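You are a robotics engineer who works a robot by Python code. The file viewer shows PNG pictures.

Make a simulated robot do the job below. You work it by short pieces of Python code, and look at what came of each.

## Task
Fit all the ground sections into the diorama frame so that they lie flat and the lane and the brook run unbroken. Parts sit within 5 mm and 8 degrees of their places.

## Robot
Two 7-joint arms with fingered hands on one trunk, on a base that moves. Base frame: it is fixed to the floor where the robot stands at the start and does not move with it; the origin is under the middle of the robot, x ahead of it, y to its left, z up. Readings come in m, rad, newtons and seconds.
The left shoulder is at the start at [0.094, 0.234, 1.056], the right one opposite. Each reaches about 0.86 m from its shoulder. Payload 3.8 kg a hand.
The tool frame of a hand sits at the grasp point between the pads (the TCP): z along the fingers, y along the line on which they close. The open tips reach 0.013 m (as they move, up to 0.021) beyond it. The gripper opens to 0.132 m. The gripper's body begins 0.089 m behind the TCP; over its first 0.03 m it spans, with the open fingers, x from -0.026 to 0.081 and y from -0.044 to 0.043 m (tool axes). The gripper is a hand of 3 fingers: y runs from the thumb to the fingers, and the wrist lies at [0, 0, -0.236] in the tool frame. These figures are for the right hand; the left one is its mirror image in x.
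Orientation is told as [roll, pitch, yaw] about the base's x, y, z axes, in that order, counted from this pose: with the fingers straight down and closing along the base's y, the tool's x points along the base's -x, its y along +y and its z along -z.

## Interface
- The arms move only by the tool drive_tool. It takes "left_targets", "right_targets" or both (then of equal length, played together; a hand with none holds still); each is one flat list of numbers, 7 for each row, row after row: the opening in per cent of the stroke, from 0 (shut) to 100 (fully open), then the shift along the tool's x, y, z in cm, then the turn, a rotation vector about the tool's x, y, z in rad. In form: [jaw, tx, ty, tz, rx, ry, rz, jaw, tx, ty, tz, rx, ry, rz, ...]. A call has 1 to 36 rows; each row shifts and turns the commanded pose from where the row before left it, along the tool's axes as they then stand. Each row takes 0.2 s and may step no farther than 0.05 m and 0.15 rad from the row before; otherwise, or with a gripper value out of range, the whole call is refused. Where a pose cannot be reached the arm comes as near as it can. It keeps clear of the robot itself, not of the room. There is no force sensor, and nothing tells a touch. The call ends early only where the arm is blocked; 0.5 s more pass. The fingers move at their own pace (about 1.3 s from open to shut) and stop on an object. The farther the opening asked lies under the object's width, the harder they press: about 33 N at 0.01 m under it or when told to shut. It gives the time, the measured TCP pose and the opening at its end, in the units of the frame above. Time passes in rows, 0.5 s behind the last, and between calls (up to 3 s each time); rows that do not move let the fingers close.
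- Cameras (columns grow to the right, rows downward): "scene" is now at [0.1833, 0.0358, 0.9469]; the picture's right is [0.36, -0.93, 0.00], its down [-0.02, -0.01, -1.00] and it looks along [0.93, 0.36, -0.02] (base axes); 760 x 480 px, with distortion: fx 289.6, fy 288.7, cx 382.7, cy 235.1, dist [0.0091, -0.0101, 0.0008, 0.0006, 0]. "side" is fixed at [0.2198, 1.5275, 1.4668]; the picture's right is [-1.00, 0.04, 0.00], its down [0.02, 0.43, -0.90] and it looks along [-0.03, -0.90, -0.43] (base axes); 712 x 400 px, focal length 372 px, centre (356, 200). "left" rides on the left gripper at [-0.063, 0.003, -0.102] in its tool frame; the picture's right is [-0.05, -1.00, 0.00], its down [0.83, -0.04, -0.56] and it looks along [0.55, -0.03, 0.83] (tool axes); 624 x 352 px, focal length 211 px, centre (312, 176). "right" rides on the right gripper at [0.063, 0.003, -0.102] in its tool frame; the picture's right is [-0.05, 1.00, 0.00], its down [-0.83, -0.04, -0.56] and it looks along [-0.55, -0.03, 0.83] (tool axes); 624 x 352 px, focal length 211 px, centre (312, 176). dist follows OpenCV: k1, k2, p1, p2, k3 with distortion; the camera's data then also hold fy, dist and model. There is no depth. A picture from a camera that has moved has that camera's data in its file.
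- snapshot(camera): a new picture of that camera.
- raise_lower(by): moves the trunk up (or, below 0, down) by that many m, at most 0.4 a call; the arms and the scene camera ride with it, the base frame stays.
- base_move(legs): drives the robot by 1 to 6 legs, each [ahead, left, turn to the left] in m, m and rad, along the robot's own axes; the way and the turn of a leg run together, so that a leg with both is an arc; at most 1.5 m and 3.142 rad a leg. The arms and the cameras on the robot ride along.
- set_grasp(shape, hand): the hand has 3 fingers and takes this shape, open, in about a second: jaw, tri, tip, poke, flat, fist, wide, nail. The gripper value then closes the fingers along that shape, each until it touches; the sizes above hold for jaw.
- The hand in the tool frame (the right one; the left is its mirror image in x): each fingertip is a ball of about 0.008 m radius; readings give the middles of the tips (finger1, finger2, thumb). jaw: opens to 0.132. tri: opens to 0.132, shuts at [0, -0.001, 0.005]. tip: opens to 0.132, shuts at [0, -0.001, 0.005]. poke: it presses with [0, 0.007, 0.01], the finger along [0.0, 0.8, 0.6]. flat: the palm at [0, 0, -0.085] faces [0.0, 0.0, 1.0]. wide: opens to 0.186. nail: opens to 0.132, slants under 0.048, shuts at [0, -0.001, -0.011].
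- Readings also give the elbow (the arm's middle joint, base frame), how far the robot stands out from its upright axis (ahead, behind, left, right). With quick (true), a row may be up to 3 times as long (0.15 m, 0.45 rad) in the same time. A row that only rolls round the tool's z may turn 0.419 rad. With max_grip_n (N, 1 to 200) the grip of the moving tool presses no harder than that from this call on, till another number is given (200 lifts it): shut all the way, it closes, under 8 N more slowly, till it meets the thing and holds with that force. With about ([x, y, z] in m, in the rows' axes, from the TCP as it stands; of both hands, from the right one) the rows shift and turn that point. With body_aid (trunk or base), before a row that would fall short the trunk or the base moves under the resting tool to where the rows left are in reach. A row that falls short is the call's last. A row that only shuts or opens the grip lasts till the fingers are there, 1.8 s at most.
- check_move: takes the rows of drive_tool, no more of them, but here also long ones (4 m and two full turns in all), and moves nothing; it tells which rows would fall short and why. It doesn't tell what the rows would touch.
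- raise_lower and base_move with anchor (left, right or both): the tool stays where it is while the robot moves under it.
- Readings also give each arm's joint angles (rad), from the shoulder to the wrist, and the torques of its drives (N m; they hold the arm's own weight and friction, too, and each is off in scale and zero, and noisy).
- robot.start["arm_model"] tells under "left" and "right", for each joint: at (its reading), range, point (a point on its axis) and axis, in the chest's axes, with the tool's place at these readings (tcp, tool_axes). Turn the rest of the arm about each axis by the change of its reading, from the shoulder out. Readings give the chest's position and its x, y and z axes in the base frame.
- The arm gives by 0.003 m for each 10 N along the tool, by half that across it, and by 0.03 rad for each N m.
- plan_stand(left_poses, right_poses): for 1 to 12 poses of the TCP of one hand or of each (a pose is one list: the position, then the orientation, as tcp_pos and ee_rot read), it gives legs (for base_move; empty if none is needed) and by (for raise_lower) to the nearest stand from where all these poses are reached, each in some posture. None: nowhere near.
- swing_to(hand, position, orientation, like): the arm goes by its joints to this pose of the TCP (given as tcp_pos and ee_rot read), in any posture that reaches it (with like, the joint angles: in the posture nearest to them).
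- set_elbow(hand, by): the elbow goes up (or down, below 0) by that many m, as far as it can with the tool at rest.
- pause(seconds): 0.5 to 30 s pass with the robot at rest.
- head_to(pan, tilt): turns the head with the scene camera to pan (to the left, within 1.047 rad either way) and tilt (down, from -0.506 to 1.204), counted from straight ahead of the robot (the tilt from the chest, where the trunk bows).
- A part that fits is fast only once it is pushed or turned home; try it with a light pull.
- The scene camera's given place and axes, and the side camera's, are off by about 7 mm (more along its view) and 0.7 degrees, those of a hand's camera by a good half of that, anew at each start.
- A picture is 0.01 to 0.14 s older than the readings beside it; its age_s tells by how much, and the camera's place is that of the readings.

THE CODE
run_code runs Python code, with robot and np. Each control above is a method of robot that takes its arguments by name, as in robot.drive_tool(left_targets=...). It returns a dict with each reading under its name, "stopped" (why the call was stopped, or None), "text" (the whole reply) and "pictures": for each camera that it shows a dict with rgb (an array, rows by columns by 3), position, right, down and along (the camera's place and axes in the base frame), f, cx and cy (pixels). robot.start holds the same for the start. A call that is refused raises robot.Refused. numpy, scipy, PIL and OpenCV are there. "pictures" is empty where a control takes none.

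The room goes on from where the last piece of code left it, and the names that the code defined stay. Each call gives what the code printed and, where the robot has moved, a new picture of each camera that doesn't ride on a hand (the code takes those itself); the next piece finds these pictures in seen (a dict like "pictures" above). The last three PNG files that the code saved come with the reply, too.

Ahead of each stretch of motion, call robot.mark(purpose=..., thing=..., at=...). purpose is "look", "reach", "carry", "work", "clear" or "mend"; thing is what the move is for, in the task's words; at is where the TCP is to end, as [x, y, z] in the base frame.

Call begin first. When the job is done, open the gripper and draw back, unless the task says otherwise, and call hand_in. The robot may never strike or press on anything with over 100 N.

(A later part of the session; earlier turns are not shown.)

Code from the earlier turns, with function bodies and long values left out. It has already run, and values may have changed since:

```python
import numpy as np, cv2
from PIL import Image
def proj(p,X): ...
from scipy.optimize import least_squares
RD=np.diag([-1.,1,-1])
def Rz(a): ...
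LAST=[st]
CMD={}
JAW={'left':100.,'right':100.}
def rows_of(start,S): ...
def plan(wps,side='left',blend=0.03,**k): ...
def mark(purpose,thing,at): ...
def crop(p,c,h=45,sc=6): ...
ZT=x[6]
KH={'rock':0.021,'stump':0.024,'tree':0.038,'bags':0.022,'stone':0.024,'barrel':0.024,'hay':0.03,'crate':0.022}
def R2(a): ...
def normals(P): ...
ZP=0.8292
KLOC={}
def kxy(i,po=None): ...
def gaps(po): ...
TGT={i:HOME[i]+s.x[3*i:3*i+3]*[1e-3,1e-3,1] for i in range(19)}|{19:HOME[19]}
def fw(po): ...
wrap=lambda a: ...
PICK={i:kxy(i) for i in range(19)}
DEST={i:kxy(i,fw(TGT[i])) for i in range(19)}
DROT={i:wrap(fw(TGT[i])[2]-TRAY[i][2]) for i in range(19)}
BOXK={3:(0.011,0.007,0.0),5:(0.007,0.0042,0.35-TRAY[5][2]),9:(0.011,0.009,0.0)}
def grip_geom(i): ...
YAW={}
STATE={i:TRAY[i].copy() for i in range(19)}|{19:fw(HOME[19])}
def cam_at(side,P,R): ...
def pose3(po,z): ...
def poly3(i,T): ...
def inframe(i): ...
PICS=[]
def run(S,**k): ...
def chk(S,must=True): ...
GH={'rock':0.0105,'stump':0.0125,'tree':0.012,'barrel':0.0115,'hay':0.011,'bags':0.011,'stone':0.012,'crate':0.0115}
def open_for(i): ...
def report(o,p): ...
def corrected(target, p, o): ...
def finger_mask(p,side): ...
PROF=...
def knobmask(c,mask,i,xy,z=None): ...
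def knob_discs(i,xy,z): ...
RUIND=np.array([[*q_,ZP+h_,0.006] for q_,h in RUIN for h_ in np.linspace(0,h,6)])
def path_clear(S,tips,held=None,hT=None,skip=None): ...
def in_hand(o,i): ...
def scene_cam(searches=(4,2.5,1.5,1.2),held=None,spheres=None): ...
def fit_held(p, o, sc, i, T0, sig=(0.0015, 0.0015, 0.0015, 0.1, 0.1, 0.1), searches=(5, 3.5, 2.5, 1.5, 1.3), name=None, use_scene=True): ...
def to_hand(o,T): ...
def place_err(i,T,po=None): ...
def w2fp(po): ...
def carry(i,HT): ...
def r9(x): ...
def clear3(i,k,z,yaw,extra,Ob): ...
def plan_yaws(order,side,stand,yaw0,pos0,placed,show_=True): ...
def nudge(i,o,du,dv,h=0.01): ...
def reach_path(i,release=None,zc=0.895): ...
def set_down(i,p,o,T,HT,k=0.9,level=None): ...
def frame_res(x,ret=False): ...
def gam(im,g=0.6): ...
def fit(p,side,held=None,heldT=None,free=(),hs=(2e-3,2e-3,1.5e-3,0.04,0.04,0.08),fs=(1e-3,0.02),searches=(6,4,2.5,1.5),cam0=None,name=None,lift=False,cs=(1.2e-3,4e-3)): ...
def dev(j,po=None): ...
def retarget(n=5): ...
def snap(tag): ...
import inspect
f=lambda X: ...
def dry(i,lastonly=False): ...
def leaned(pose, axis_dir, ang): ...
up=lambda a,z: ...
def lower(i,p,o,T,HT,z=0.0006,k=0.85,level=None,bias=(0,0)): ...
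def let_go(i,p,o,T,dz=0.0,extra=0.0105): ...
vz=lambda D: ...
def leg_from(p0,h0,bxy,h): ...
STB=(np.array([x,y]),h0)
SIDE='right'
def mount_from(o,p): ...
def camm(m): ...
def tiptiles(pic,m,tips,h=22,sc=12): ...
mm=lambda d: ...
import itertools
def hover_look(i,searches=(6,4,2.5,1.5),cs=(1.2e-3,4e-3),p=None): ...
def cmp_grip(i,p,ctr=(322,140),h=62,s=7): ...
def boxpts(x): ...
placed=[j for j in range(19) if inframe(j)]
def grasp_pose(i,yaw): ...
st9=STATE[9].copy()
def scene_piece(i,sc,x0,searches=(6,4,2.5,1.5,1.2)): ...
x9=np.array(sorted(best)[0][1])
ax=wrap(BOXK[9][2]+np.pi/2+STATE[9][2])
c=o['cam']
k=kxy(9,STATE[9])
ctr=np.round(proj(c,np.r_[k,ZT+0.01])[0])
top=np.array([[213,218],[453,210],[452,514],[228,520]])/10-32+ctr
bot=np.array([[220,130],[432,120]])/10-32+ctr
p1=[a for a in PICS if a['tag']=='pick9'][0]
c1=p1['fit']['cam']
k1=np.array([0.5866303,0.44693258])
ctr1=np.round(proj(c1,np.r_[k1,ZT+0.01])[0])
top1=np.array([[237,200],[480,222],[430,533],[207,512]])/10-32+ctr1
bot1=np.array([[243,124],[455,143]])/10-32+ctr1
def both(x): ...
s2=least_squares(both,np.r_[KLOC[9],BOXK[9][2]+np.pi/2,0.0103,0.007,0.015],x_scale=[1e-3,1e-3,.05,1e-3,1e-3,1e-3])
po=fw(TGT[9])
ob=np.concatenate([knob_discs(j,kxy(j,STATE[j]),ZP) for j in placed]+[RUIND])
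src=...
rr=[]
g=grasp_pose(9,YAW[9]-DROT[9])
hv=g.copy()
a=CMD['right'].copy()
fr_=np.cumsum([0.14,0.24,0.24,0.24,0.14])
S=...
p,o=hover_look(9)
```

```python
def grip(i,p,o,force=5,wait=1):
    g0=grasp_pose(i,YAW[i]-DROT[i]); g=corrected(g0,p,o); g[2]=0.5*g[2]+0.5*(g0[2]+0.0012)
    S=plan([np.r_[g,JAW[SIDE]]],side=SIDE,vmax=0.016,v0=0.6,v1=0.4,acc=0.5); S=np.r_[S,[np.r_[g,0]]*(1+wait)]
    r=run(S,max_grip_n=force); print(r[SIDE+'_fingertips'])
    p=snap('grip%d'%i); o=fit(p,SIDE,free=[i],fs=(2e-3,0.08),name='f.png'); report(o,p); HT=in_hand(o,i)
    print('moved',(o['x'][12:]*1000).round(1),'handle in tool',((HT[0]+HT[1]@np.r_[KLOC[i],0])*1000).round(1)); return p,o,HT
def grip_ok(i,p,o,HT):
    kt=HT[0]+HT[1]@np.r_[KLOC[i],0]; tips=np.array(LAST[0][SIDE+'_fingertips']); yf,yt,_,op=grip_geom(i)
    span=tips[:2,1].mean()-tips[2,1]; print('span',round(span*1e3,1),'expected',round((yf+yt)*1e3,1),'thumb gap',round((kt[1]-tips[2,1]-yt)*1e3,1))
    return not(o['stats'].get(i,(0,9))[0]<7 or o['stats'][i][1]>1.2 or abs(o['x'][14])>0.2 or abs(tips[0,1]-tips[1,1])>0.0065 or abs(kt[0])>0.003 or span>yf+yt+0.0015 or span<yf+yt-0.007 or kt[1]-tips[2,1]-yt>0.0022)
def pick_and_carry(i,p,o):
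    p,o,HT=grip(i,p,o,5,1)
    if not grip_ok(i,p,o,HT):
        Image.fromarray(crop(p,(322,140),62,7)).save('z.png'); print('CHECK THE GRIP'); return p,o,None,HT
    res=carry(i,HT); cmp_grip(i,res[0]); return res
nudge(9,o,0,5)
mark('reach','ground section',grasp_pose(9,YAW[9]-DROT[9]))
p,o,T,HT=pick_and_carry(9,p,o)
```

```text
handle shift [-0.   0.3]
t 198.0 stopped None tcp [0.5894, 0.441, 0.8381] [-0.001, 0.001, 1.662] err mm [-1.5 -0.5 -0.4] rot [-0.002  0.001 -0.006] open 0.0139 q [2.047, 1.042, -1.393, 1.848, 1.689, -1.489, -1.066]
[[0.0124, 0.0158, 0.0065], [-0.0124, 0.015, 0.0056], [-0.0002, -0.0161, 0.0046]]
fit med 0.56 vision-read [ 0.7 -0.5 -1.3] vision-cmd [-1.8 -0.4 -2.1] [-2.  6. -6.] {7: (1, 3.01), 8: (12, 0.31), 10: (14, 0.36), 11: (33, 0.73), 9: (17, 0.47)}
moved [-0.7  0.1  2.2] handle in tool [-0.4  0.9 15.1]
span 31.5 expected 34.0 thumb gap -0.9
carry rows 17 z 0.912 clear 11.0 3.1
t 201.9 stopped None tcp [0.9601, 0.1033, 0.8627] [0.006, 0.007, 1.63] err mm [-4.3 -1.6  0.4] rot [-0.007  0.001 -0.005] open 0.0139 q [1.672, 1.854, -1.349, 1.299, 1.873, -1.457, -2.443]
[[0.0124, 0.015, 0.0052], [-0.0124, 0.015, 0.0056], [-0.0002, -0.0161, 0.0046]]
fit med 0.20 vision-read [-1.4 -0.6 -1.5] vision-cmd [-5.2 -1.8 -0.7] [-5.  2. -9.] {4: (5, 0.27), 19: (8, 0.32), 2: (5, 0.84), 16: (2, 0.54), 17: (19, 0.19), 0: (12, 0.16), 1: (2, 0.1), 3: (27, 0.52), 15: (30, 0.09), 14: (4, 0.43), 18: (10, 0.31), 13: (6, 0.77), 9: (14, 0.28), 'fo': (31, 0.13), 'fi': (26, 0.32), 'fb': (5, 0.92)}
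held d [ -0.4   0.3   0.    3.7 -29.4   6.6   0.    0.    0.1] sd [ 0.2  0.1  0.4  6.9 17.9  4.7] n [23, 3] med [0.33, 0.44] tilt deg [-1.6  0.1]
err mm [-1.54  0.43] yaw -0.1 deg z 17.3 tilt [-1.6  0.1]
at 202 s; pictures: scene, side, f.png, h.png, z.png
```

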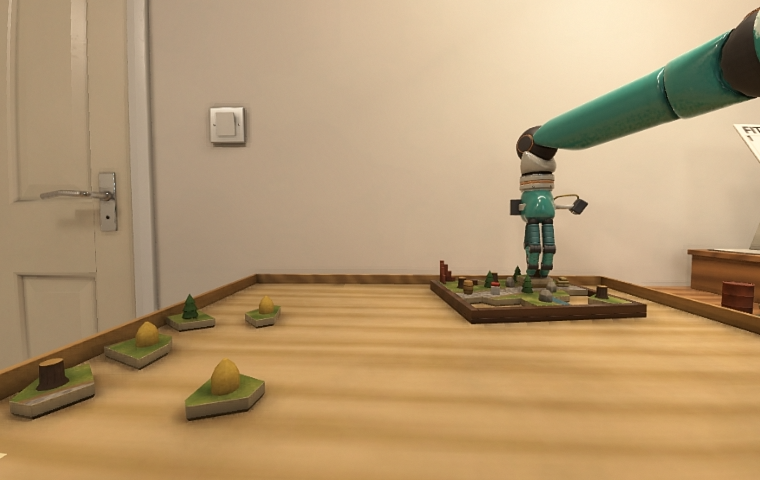

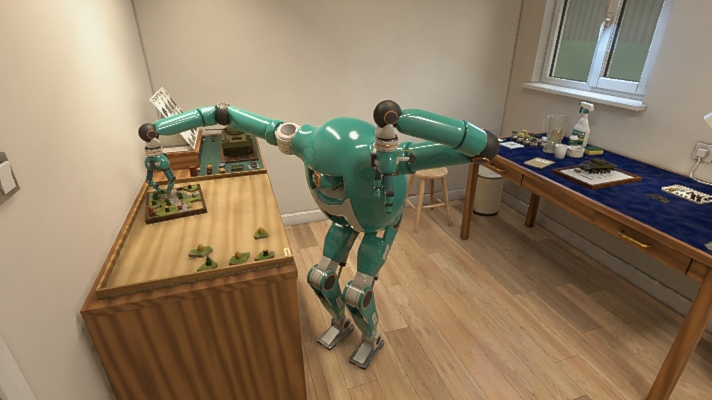

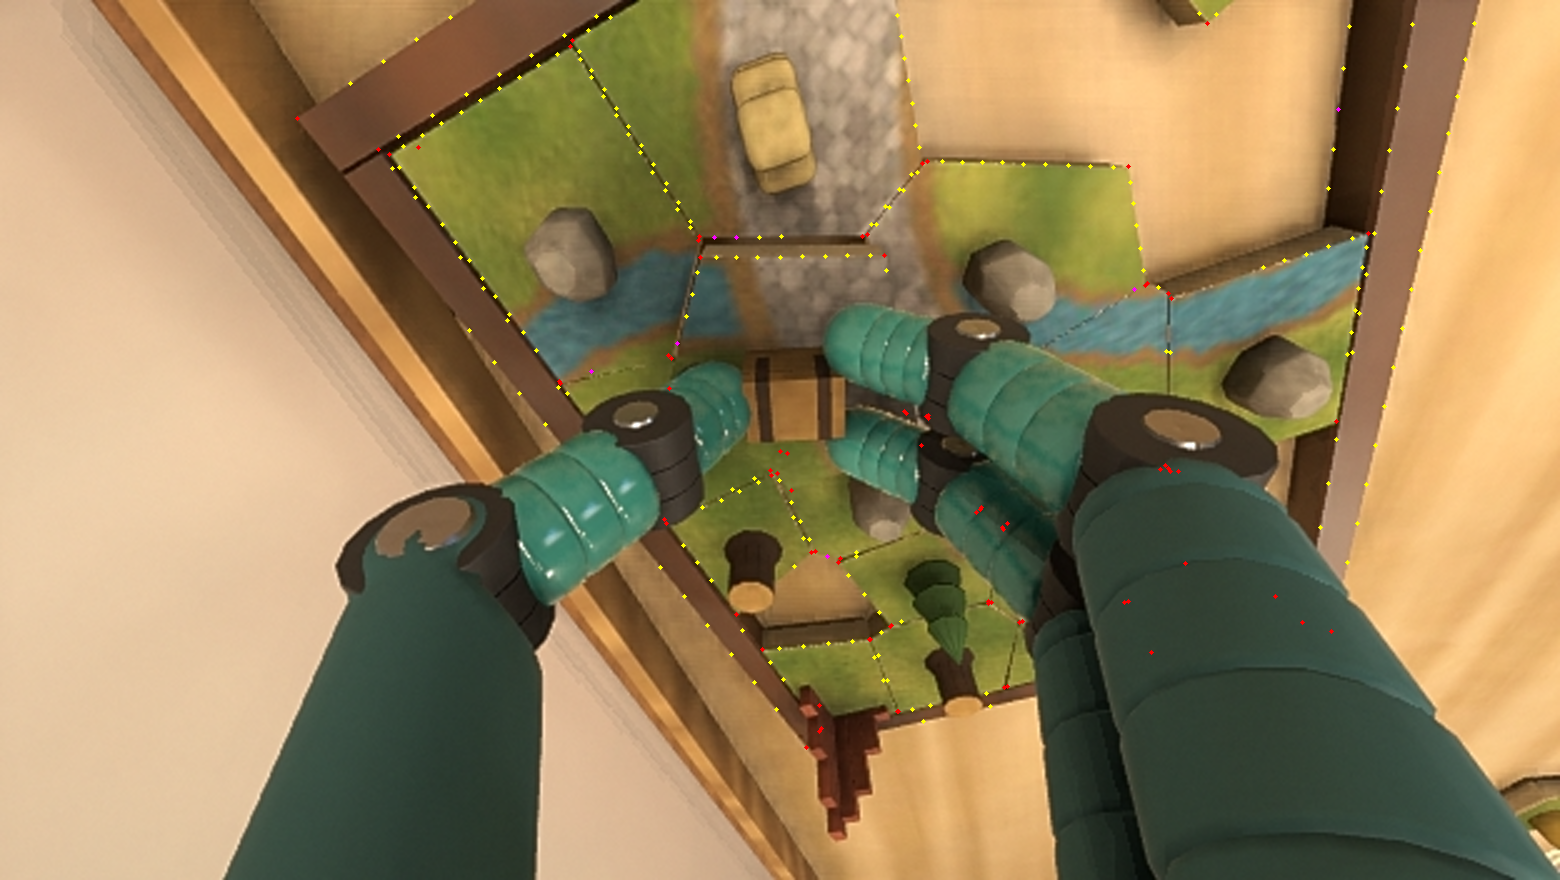

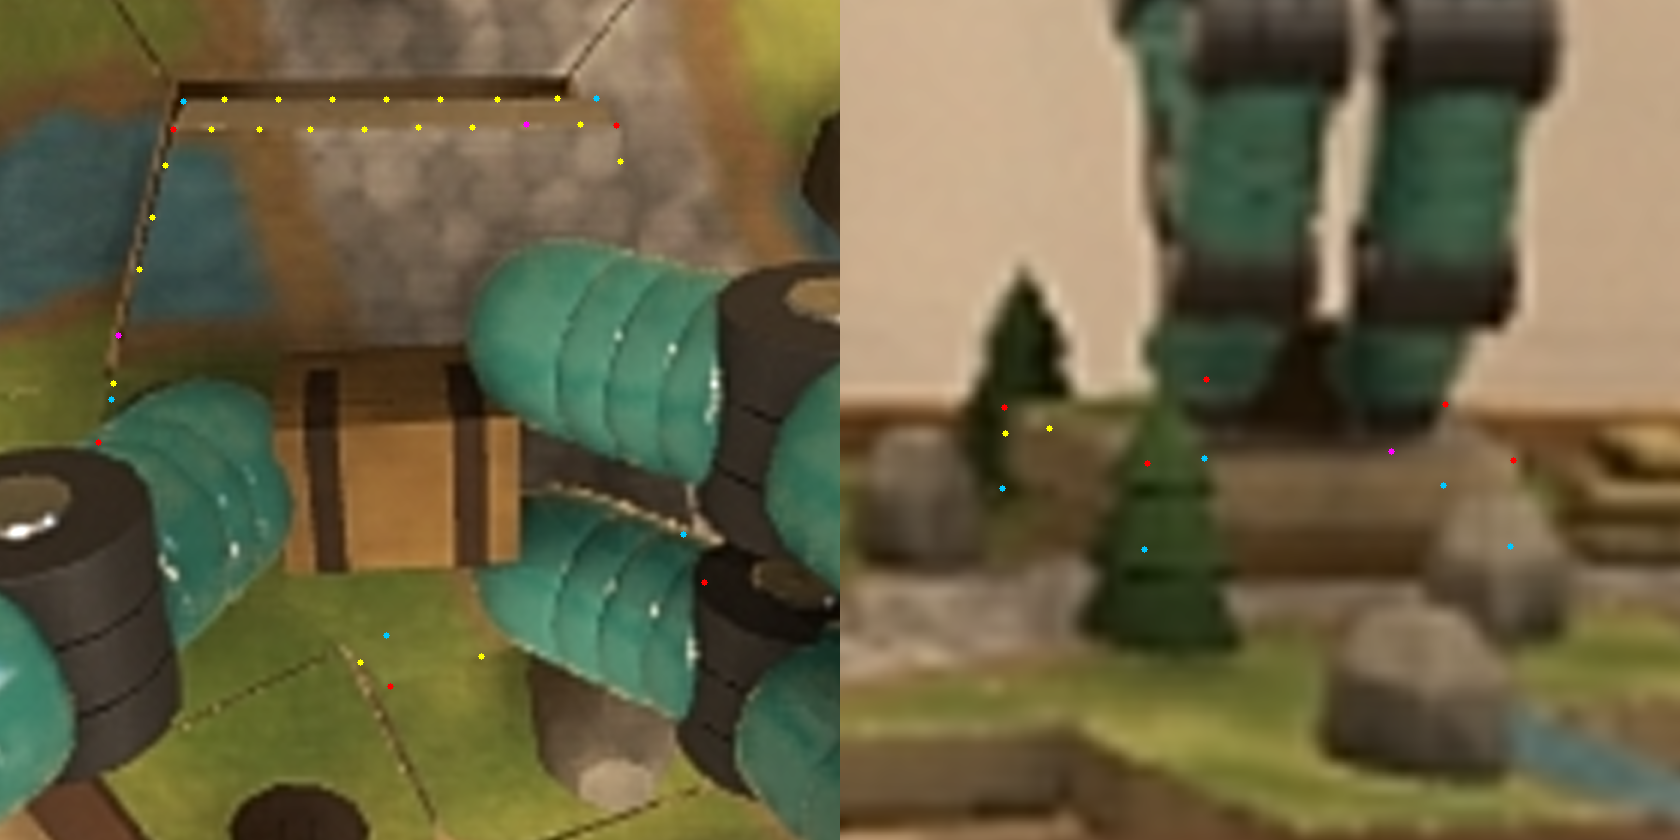

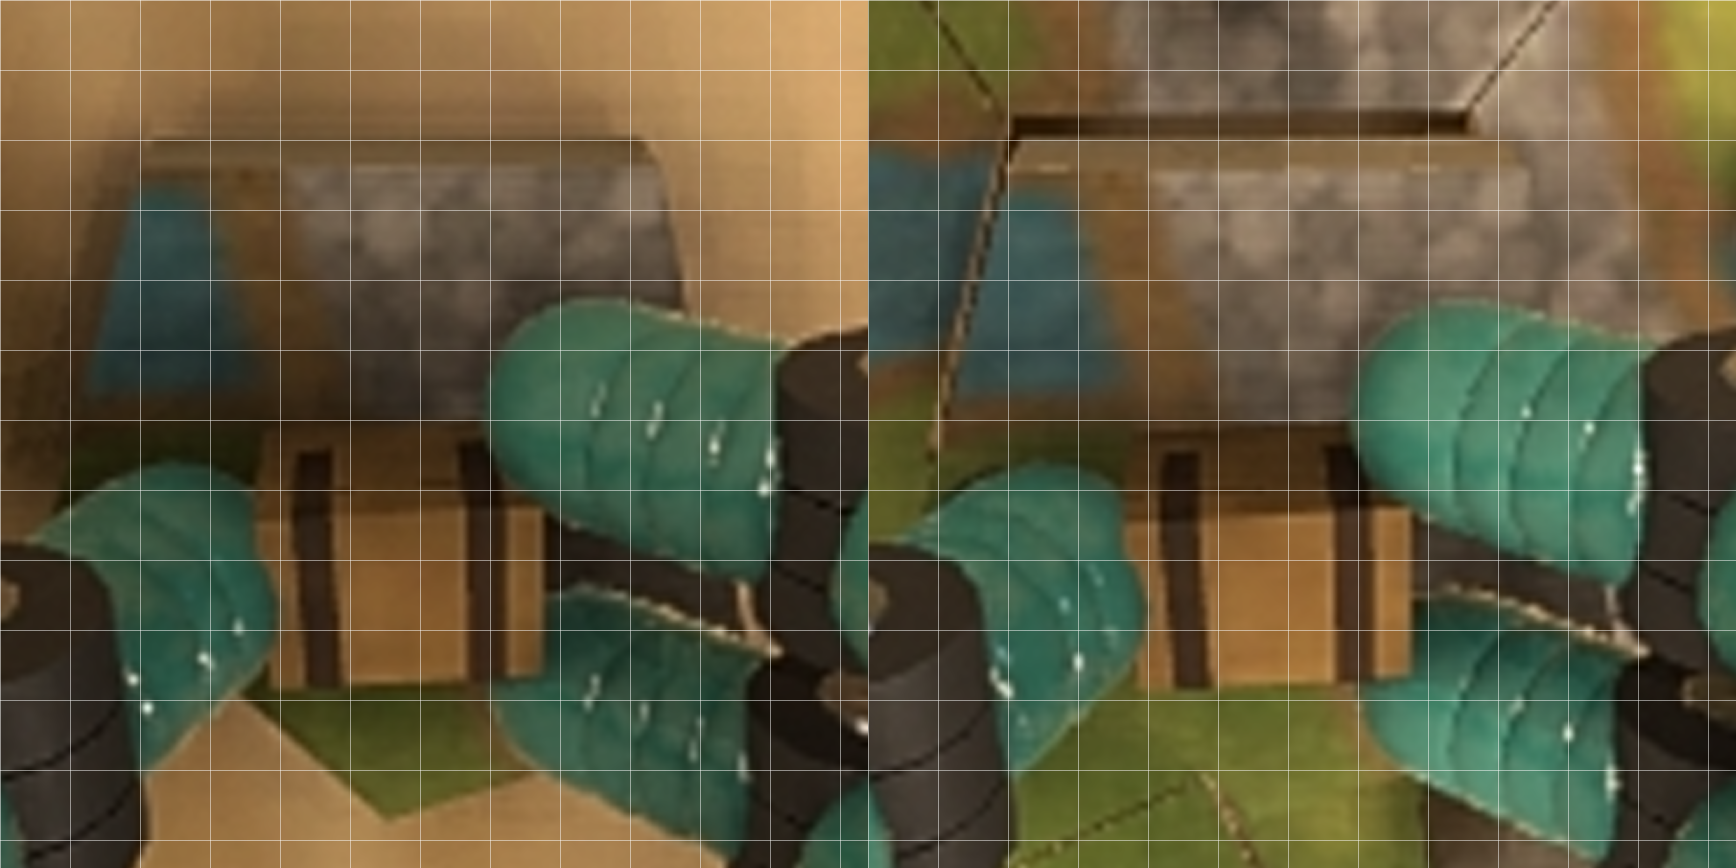

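```python
def refit(i,p,o,dz=0.0,sig=(0.6e-3,0.6e-3,0.5e-3,0.008,0.008,0.02)):
    pg=[a for a in PICS if a['tag']=='grip%d'%i][-1]; HTg=in_hand(pg['fit'],i); sc=scene_cam(held=i); T0=(o['P']+o['R']@HTg[0]+[0,0,dz],o['R']@HTg[1]); print('as gripped',place_err(i,T0))
    T2,sd_=fit_held(p,o,sc,i,T0,sig=sig,name='h.png'); print(place_err(i,T2)); return T2,to_hand(o,T2)
def seams_of(i):
    po={k:(w2fp(STATE[k]) if inframe(k) else TGT[k]) for k in STATE}; g,info=gaps(po); print([(info[a],g[a].round(1).tolist()) for a in range(len(info)) if i in info[a]])
T,HT=refit(9,p,o); seams_of(9)
```

```text
as gripped err mm [-1.77  0.14] yaw -0.5 deg z 17.3 tilt [0.1 0.3]
held d [-0.1  0.4 -0.1  2.8 -4.8  9.8 -0.  -0.  -0.1] sd [0.1 0.1 0.3 5.3 7.5 3.9] n [23, 2] med [0.31, 0.21] tilt deg [-0.2  0.1]
err mm [-1.63  0.5 ] yaw 0.0 deg z 17.2 tilt [-0.2  0.1]
[((3, 9), [0.8, 0.4]), ((4, 9), [0.5, 0.5]), ((9, 17), [0.5, 0.6]), ((9, 15), [0.5, 0.5]), ((9, 14), [1.3, 0.7])]
at 202 s; pictures: h.png
```

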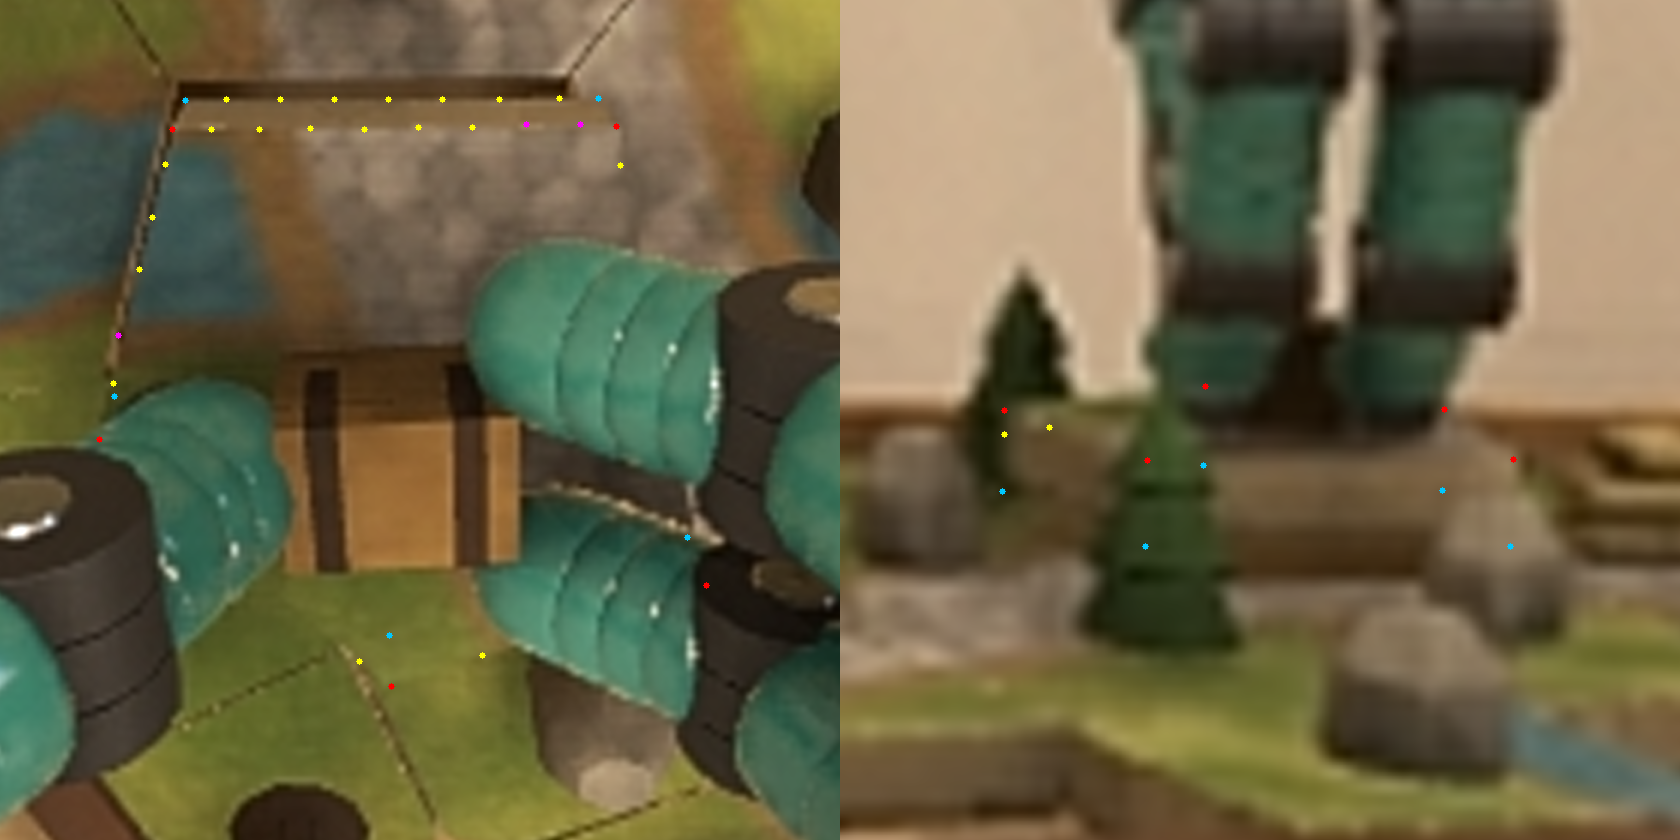

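```python
OFFS=np.array([-0.0048,-0.0015,-0.0015])
p,o,T,ok_=set_down(9,p,o,T,HT); print(dev(9))
```

```text
tightest seams [((6, 12), [-0.1, 0.5]), ((10, -2), [-0.1, -0.0]), ((2, 11), [-0.0, 0.3]), ((12, -2), [0.0, 0.2]), ((5, 8), [0.0, 1.3])]
t 203.1 stopped None tcp [0.963, 0.1051, 0.8447] [0.006, 0.007, 1.63] err mm [-3.  -0.3 -0.5] rot [-0.007  0.001 -0.006] open 0.014 q [1.639, 1.84, -1.363, 1.297, 1.881, -1.41, -2.447]
[[0.0124, 0.015, 0.0052], [-0.0124, 0.015, 0.0056], [-0.0002, -0.0161, 0.0046]]
fit med 0.30 vision-read [-2.  -0.6 -0.6] vision-cmd [-5.2 -1.1 -1. ] [ -5.   1. -10.] {4: (9, 0.33), 19: (9, 0.35), 2: (5, 0.57), 16: (3, 0.1), 17: (24, 0.23), 0: (14, 0.27), 3: (32, 0.37), 15: (39, 0.21), 14: (6, 0.23), 18: (13, 0.46), 13: (6, 0.61), 9: (16, 0.14), 'fo': (27, 0.23), 'fi': (29, 0.35), 'fb': (8, 1.78)}
in hand [ 0.   0.2  0.   0.4  0.5 -2.7] err mm [0.02 0.69] yaw 0.1 deg z -0.3 tilt [-0.2  0.2] others {4: [0.0, 0.2, 1.6], 2: [-0.1, 0.2, -3.1], 0: [-0.2, 0.1, 2.5], 14: [-0.3, 0.4, 5.0], 13: [-0.2, -0.0, 1.2]}
t 204.4 stopped None tcp [0.9629, 0.105, 0.8449] [0.006, 0.007, 1.63] err mm [-3.3  0.  -0.1] rot [-0.007  0.001 -0.006] open 0.0225 q [1.639, 1.84, -1.363, 1.297, 1.881, -1.41, -2.447]
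[[0.0131, 0.0201, 0.006], [-0.0124, 0.0204, 0.006], [-0.0001, -0.0217, 0.004]]
fit med 0.28 vision-read [-2.  -0.6 -0.6] vision-cmd [-5.5 -0.7 -0.7] [ -5.   1. -10.] {4: (10, 0.42), 19: (9, 0.46), 2: (6, 0.19), 16: (2, 0.02), 17: (23, 0.27), 0: (13, 0.17), 3: (32, 0.47), 15: (38, 0.19), 14: (6, 0.2), 18: (13, 0.39), 13: (7, 0.86), 9: (17, 0.22), 'fo': (27, 0.19), 'fi': (27, 0.28), 'fb': (7, 1.48)}
rest err mm [-0.19  0.8 ] yaw 0.4 deg z 0.0 tilt [0. 0.]
tightest seams [((6, 12), [-0.1, 0.5]), ((10, -2), [-0.1, -0.1]), ((12, -2), [0.0, 0.2]), ((5, 8), [0.0, 1.3]), ((2, 11), [0.0, 0.2])]
[-0.4, 0.5, 0.4]
at 204 s; pictures: scene, side, f.png, r.png
```

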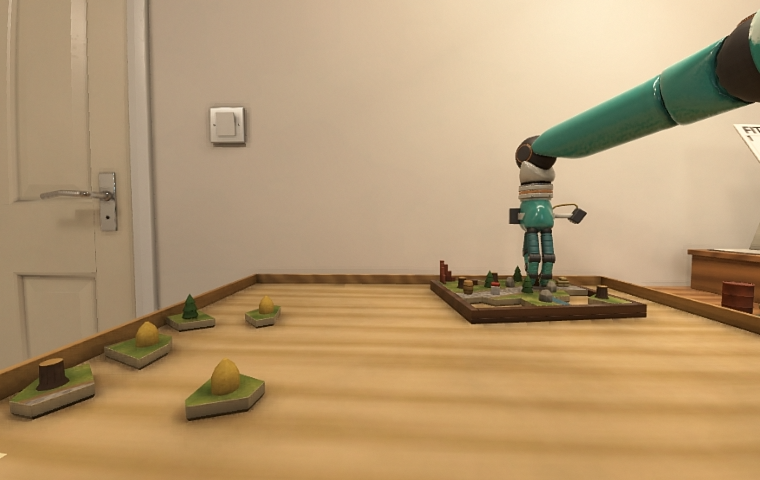

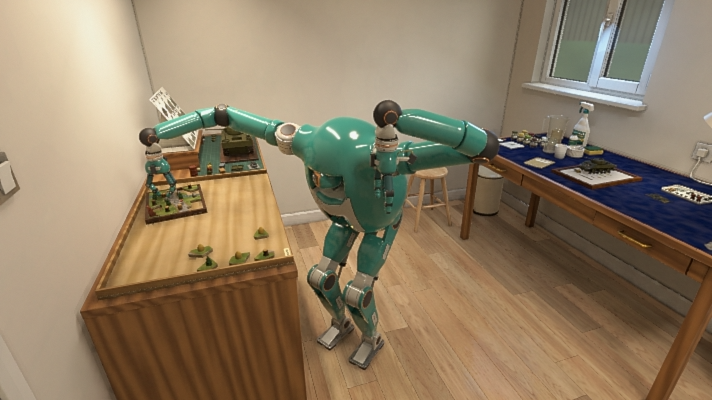

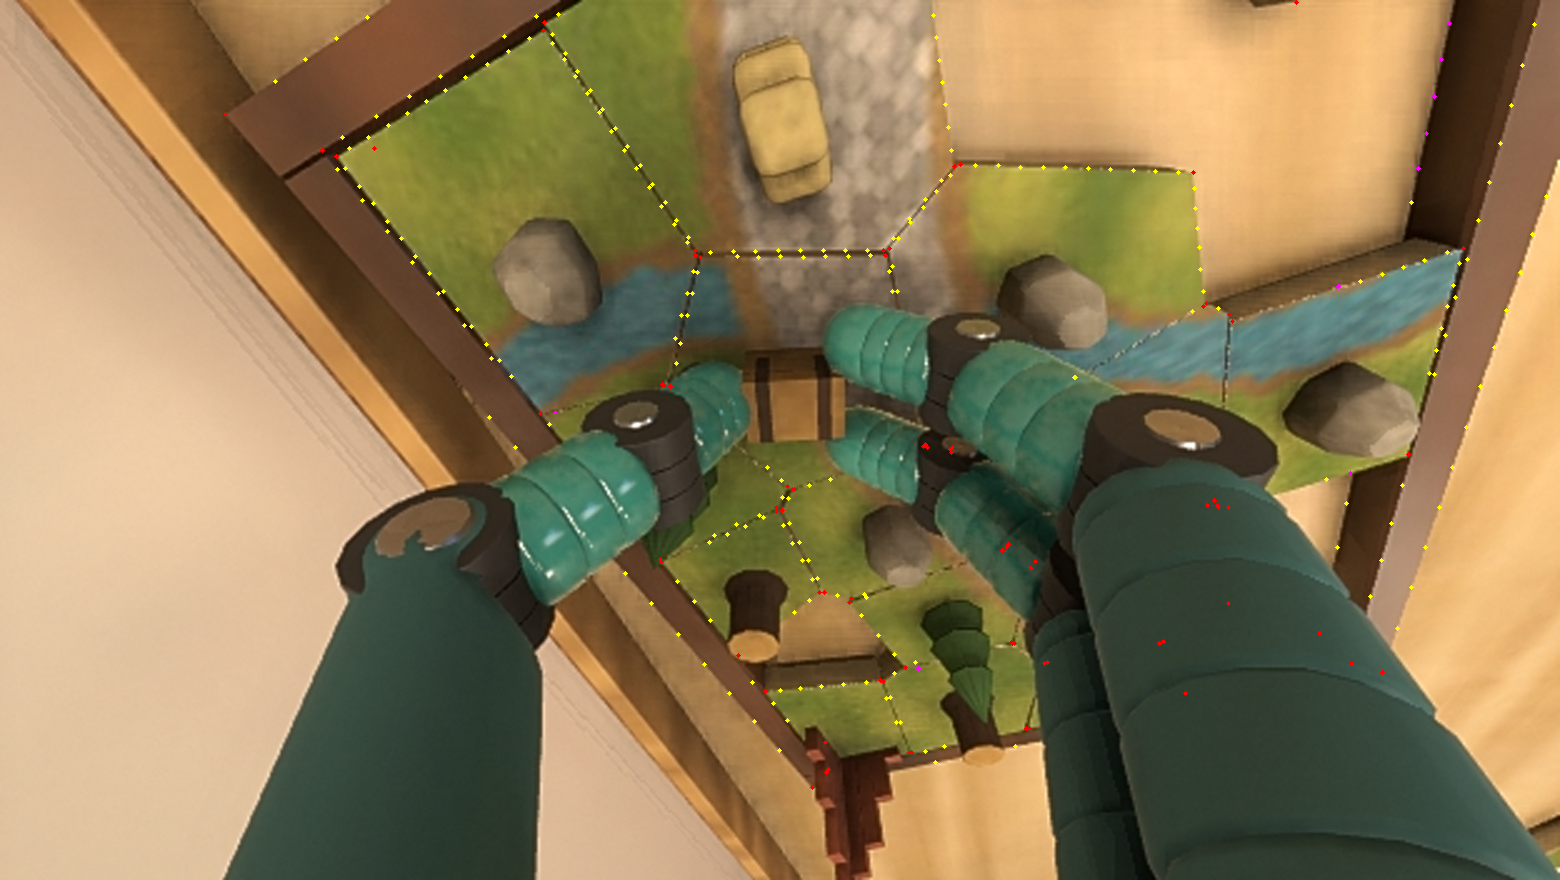

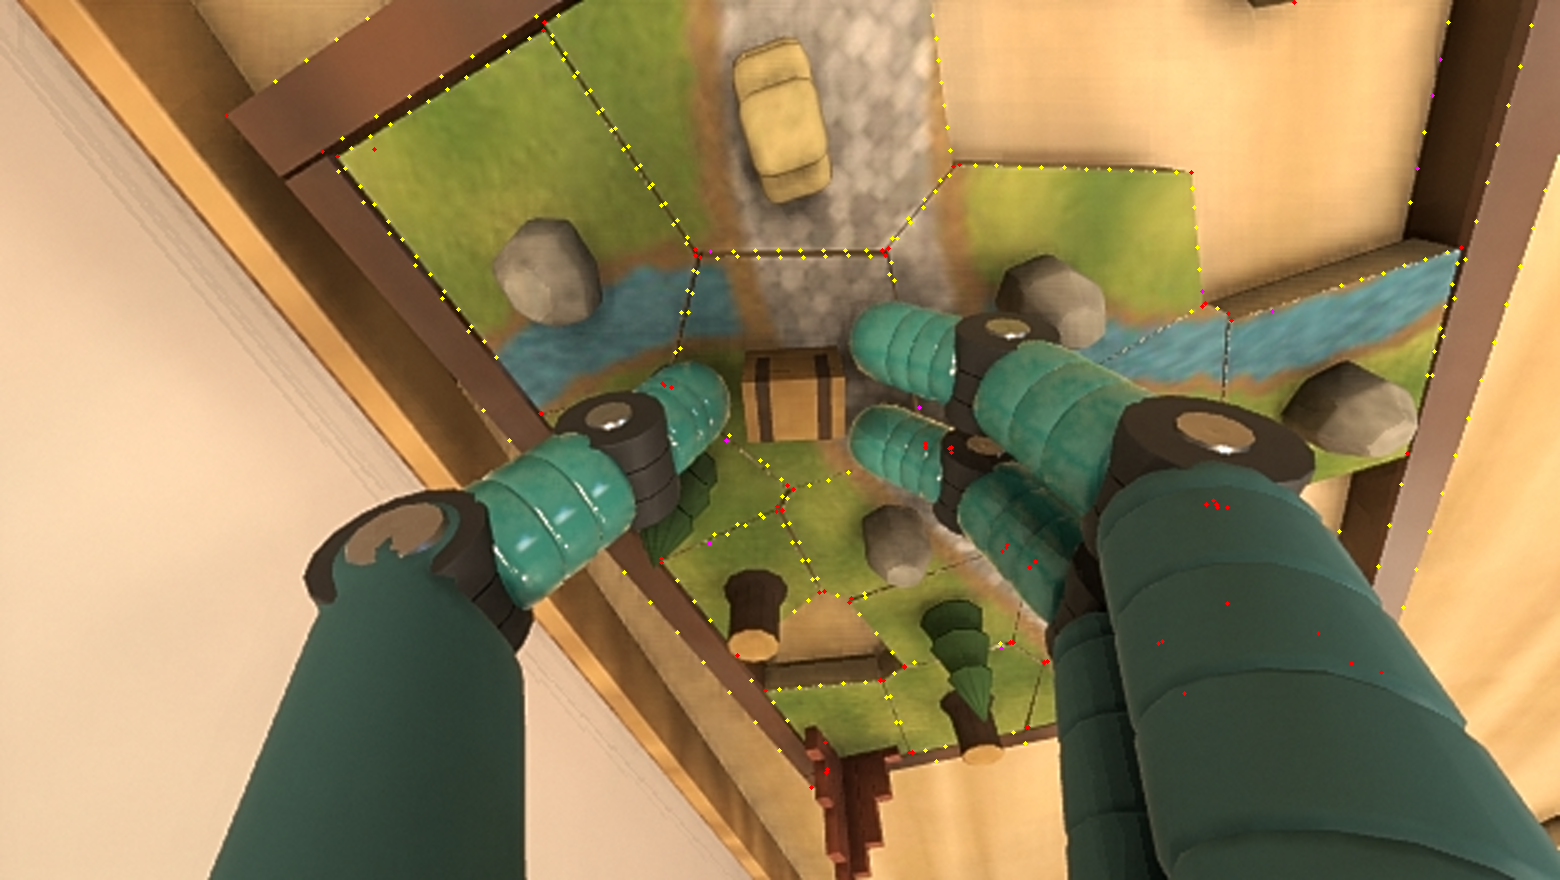

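```python
placed=[j for j in range(19) if inframe(j)]
for j in placed: DEST[j]=kxy(j,STATE[j])
pg13=[a for a in PICS if a['tag']=='grip13'][-1]; FMASK=finger_mask(pg13,'right'); c0=cam_at('right',np.zeros(3),np.eye(3))
def view_sd(i,y):
    # how well the visible top edges fix the section's pose in the hand: worst corner error for 0.3 px noise
    po=fw(TGT[i]); k=po[:2]+R2(po[2])@KLOC[i]; R=Rz(y)@RD; P=np.r_[k-grip_geom(i)[2]*R[:2,1],ZP+0.016]; c=cam_at('right',P,R)
    m=FMASK.copy(); knobmask(c,m,i,k,ZP); V=poly3(i,pose3(po,ZP)); n=normals(V[:,:2]); J=[]
    for j in range(len(V)):
        A,B=V[j],V[(j+1)%len(V)]; L=np.linalg.norm(B-A)
        for f_ in np.arange(0.002,L-0.001,0.004)/L:
            X=A+(B-A)*f_; u,v=np.round(proj(c,X)[0]).astype(int)
            if not m[max(v-2,0):v+3,max(u-2,0):u+3].any(): r_=X[:2]-po[:2]; J.append([n[j,0],n[j,1],r_[0]*n[j,1]-r_[1]*n[j,0]])
    J=np.array(J).reshape(-1,3); C=np.linalg.inv(J.T@J/0.3e-3**2+np.diag([1/3e-3**2,1/3e-3**2,1/0.15**2])); out=0
    for X in V[:,:2]-po[:2]:
        G=np.array([[1,0,-X[1]],[0,1,X[0]]]); out=max(out,np.sqrt(np.linalg.eigvalsh(G@C@G.T)[-1]))
    return out
src2=src.replace("+0.3*(j1**2+j2**2))","+0.15*(j1**2+j2**2)+8000*VSD(i,y))").replace("def plan_yaws_r","def plan_yaws_v").replace("abs(j1)-2.55","abs(j1)-2.45").replace("abs(j2)-2.55","abs(j2)-2.6").replace("0.04); placed","0.08); placed")
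VS={}
def VSD(i,y):
    key=(i,int(round(wrap(y)/0.08)))
    if key not in VS: VS[key]=view_sd(i,key[1]*0.08)
    return VS[key]
exec(src2)
rr=[]
for perm in itertools.permutations([11,7,10,8,12]):
    if abs(perm.index(7)-perm.index(10))==1 and abs(perm.index(8)-perm.index(12))==1: rr.append((round(float(plan_yaws_v(list(perm),'right',STB,CMD['right'][5],DEST[9],placed,show_=False)[1]),1),perm))
rr.sort(); print(rr)
for _,perm in rr[:2]:
    out,tot=plan_yaws_v(list(perm),'right',STB,CMD['right'][5],DEST[9],placed); print({j:round(VSD(j,out[j][0])*1e3,2) for j in perm})
for j in (7,10,11,8,12): seams_of(j)
print({j:dev(j) for j in placed})
```

```text
[(14.9, (7, 10, 11, 8, 12)), (14.9, (8, 12, 7, 10, 11)), (15.2, (8, 12, 10, 7, 11)), (15.2, (10, 7, 11, 8, 12)), (15.3, (7, 10, 8, 12, 11)), (15.9, (11, 8, 12, 7, 10)), (16.1, (10, 7, 8, 12, 11)), (16.2, (8, 12, 11, 7, 10)), (16.3, (11, 7, 10, 8, 12)), (16.6, (11, 8, 12, 10, 7)), (16.9, (8, 12, 11, 10, 7)), (17.2, (7, 10, 12, 8, 11)), (17.2, (11, 10, 7, 8, 12)), (17.7, (10, 7, 12, 8, 11)), (18.0, (11, 7, 10, 12, 8)), (18.5, (11, 10, 7, 12, 8)), (19.8, (12, 8, 10, 7, 11)), (20.0, (12, 8, 11, 7, 10)), (20.5, (12, 8, 7, 10, 11)), (20.7, (12, 8, 11, 10, 7)), (21.4, (7, 10, 11, 12, 8)), (21.9, (10, 7, 11, 12, 8)), (24.8, (11, 12, 8, 10, 7)), (25.6, (11, 12, 8, 7, 10))]
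cost 14.9
7 pick yaw 1.15 place 0.06 clear 7.4 30.0 q7 -0.71 -1.00
10 pick yaw -0.31 place 0.22 clear 8.4 16.3 q7 1.02 -1.13
11 pick yaw 0.13 place 1.98 clear 6.9 30.0 q7 0.60 -2.60
8 pick yaw 1.93 place -0.42 clear 12.1 18.4 q7 -1.34 -0.20
12 pick yaw -0.73 place 1.66 clear 11.5 12.3 q7 1.59 -2.18
{7: np.float64(0.26), 10: np.float64(0.23), 11: np.float64(0.34), 8: np.float64(0.17), 12: np.float64(0.23)}
cost 14.9
8 pick yaw 1.69 place -0.66 clear 10.0 14.1 q7 -1.10 0.04
12 pick yaw -0.73 place 1.66 clear 11.5 12.3 q7 1.59 -2.18
7 pick yaw 1.15 place 0.06 clear 7.4 30.0 q7 -0.71 -1.00
10 pick yaw -0.31 place 0.22 clear 8.4 16.3 q7 1.02 -1.13
11 pick yaw 0.13 place 1.98 clear 6.9 30.0 q7 0.60 -2.60
{8: np.float64(0.2), 12: np.float64(0.23), 7: np.float64(0.26), 10: np.float64(0.23), 11: np.float64(0.34)}
[((1, 7), [0.7, 0.7]), ((3, 7), [0.9, 0.4]), ((7, -4), [0.1, 0.1]), ((7, 17), [0.0, 0.3]), ((7, 10), [0.3, 0.3])]
[((0, 10), [1.5, 1.8]), ((1, 10), [0.2, 0.3]), ((7, 10), [0.3, 0.3]), ((10, -2), [-0.1, -0.1]), ((10, 17), [0.4, 0.6]), ((10, 16), [0.1, 0.0])]
[((2, 11), [0.0, 0.2]), ((4, 11), [1.3, 1.2]), ((11, -1), [0.1, 0.3]), ((11, 19), [0.3, 0.7]), ((11, 13), [1.0, 1.1]), ((11, 18), [0.7, 0.5])]
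[((0, 8), [0.4, 0.5]), ((5, 8), [0.0, 1.3]), ((8, -2), [0.0, 0.4]), ((8, 12), [0.5, 0.4])]
[((5, 12), [0.6, 1.2]), ((6, 12), [-0.1, 0.5]), ((8, 12), [0.5, 0.4]), ((12, -3), [0.5, 0.9]), ((12, -2), [0.0, 0.2])]
{0: [-0.9, -0.1, 0.5], 1: [0.0, -0.7, 0.1], 2: [0.4, 0.6, 0.8], 3: [0.1, -0.4, -0.5], 4: [-0.8, -0.0, 0.1], 5: [-0.0, -0.4, 1.9], 6: [-0.3, -0.3, 1.5], 9: [-0.4, 0.5, 0.4], 13: [-0.4, 0.3, 0.3], 14: [0.0, -0.9, 1.0], 15: [0.2, 0.0, -0.3], 16: [-0.8, -1.5, 0.1], 17: [-0.5, -0.6, -0.2], 18: [0.1, -0.1, 0.7]}
at 204 s; pictures: none, as the robot has not moved
```

```python
out,tot=plan_yaws_v([7,10,11,8,12],'right',STB,CMD['right'][5],DEST[9],placed,show_=False)
for j,v in out.items(): YAW[j]=float(v[0])
OFFS_T=np.array([-0.0022,-0.0005,-0.0018]); OFFS_F=np.array([-0.005,-0.0015,-0.0015])
def reach(i,prev):
    OFFS[:]=OFFS_T
    S,g=reach_path(i,release=prev); chk(S); mark('reach','ground section',g); r=run(S); res=hover_look(i); OFFS[:]=OFFS_F; return res
g,t=dry(7)
ok7='every row is in reach' in robot.check_move(right_targets=rows_of(CMD['right'],np.array([np.r_[CMD['right'][:2],0.9,CMD['right'][3:],0],np.r_[g[:2],0.9,g[3:],0],np.r_[g,0],np.r_[g[:2],0.912,g[3:],0],np.r_[t[:2],0.912,t[3:],0],np.r_[t,0]])))['text']
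assert ok7
i=7; p,o=reach(7,9)
```

```text
7 [0.686 0.502 0.838 0.    0.    1.147] [0.915 0.039 0.846 0.    0.    0.06 ]
every row is in reach
right fingertips at the last pose, as now bent (base frame): [[0.899, 0.058, 0.84], [0.923, 0.059, 0.84], [0.913, 0.016, 0.842]]
reach rows 15 z 0.895 clear 7.2
t 207.9 stopped None tcp [0.6802, 0.5009, 0.8693] [0.002, 0.004, 1.145] err mm [-3.1 -0.2  0.2] rot [-0.003  0.003 -0.002] open 0.0301 q [2.011, 0.941, -1.281, 1.372, 1.658, -1.62, -0.922]
fit med 0.23 vision-read [ 0.2 -0.7 -1.3] vision-cmd [-2.1 -0.5 -1.2] [-1.  6. -4.] {7: (22, 0.15), 10: (28, 0.34)}
section off by [-0.1 -0.1  2.1]
at 208 s; pictures: scene, side, f.png, k.png
```

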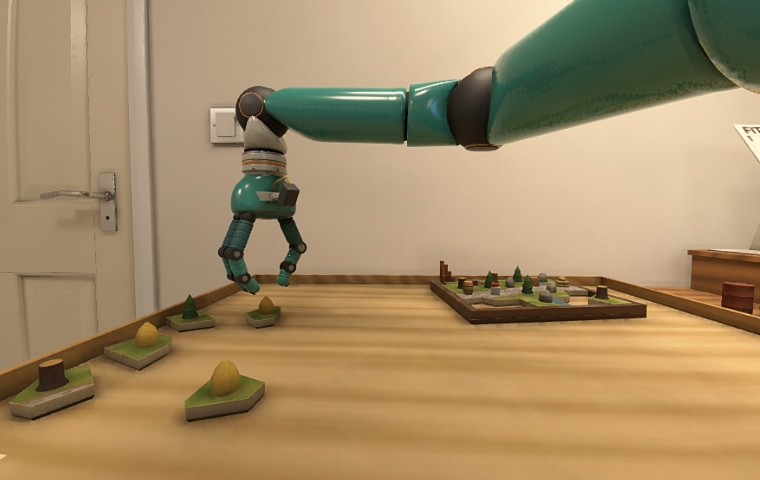

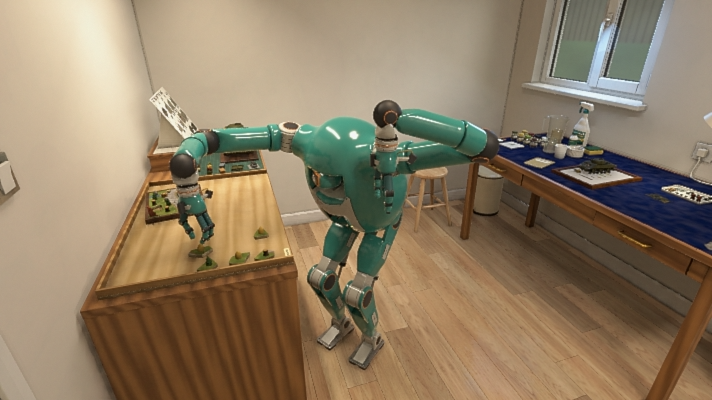

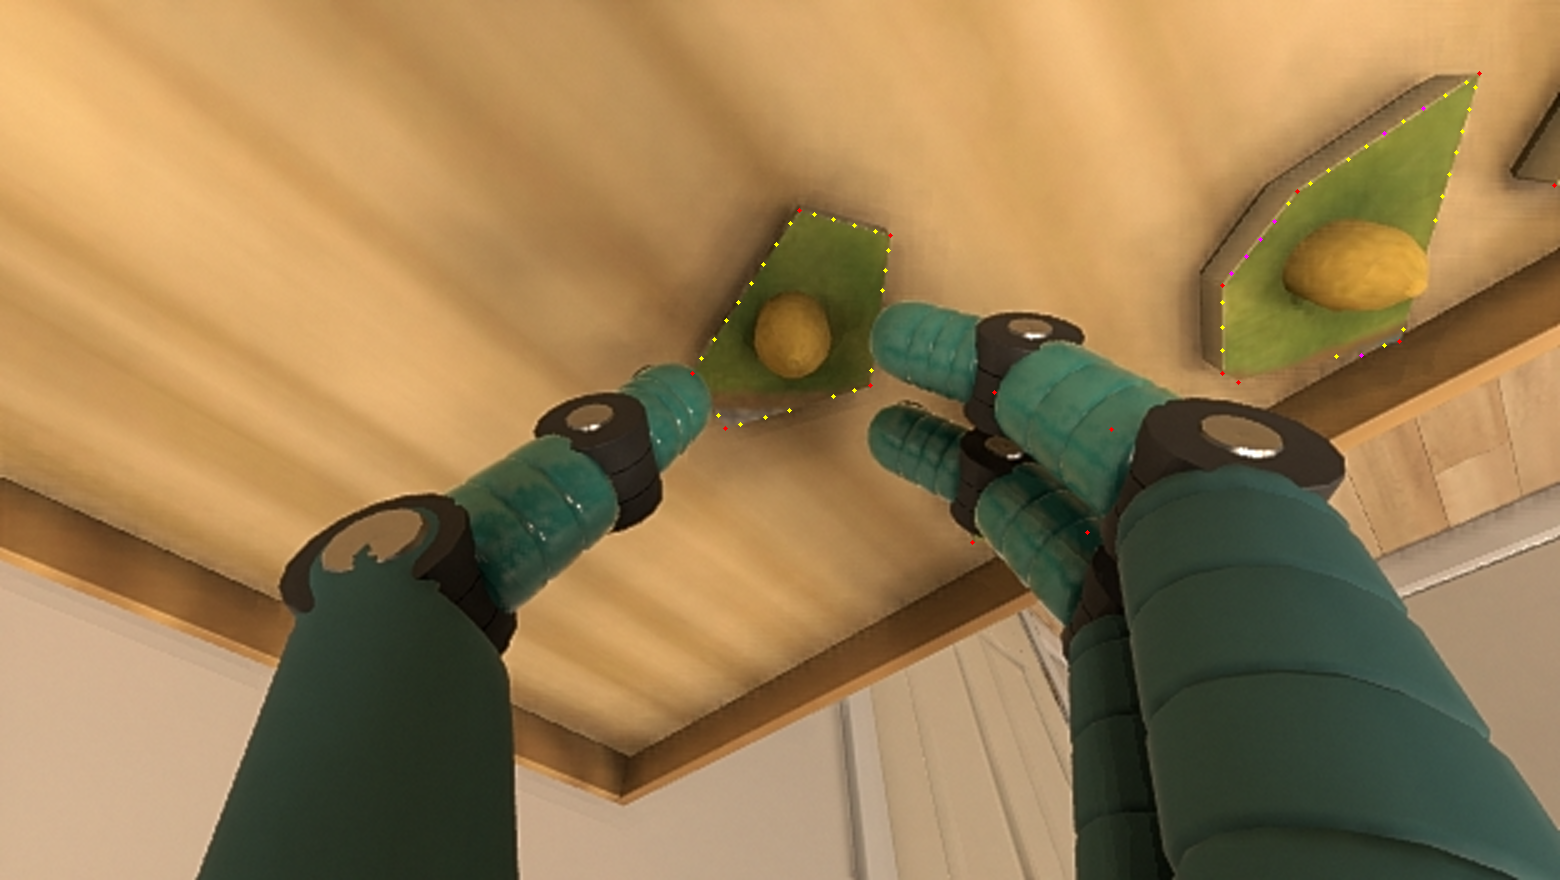

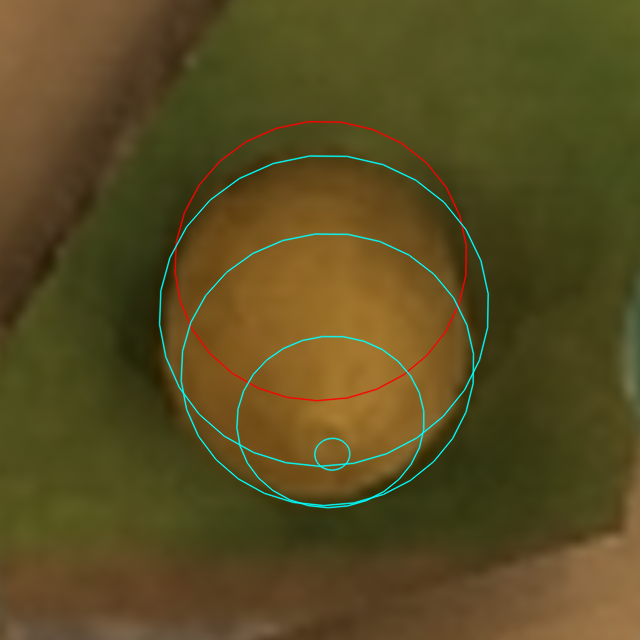

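```python
nudge(7,o,-8,3); PROF['hay']=([0,9,18,25,28],[9.3,10.2,8.7,5,1]); GH['hay']=0.0107
p,o,T,HT=pick_and_carry(7,p,o)
```

```text
handle shift [ 0.6 -0.1]
t 210.3 stopped None tcp [0.6814, 0.5014, 0.8375] [-0.004, -0.003, 1.145] err mm [-2.3  0.4 -0.2] rot [-0.     0.001 -0.006] open 0.009 q [1.958, 0.932, -1.292, 1.391, 1.616, -1.571, -0.911]
[[0.012, 0.0112, 0.0049], [-0.0121, 0.015, 0.0056], [-0.0003, -0.0158, 0.0039]]
fit med 0.41 vision-read [-0.7 -2.1 -1.1] vision-cmd [-2.4 -1.  -1.2] [ 7.  0. -9.] {7: (17, 0.24), 10: (24, 0.5)}
moved [ -0.2   0.5 -34.8] handle in tool [-0.8  2.5 15.2]
span 28.9 expected 30.2 thumb gap 0.8
carry rows 17 z 0.912 clear 15.4 11.1
t 214.2 stopped None tcp [0.9119, 0.037, 0.8619] [-0.007, -0.006, 0.086] err mm [-2.9 -0.8 -0.2] rot [-0.005  0.003 -0.003] open 0.0084 q [1.696, 2.122, -1.484, 1.602, 1.916, -1.335, -0.897]
[[0.0124, 0.0101, 0.0062], [-0.0124, 0.0139, 0.0068], [-0.0003, -0.0158, 0.0039]]
fit med 0.25 vision-read [-3.1 -0.5 -1.7] vision-cmd [-5.3 -1.5 -2. ] [-0.  2. -6.] {4: (7, 0.24), 19: (10, 0.55), 2: (18, 0.28), 5: (18, 0.24), 16: (33, 0.21), 17: (12, 0.4), 0: (22, 0.15), 1: (26, 0.18), 3: (6, 0.09), 15: (7, 0.23), 18: (4, 0.19), 13: (4, 0.41), 7: (14, 0.38), 'fo': (26, 0.09), 'fi': (19, 0.51), 'fb': (1, 1.03)}
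held d [ 0.2 -0.4  0.2  4.7 35.6  4.4  0.2  0.3  0.2] sd [0.1 0.1 0.3 8.8 6.2 3.8] n [28, 4] med [0.42, 0.36] tilt deg [ 2.1 -0.3]
err mm [-0.77 -0.01] yaw -0.1 deg z 15.8 tilt [ 2.1 -0.3]
at 214 s; pictures: scene, side, f.png, h.png, z.png
```

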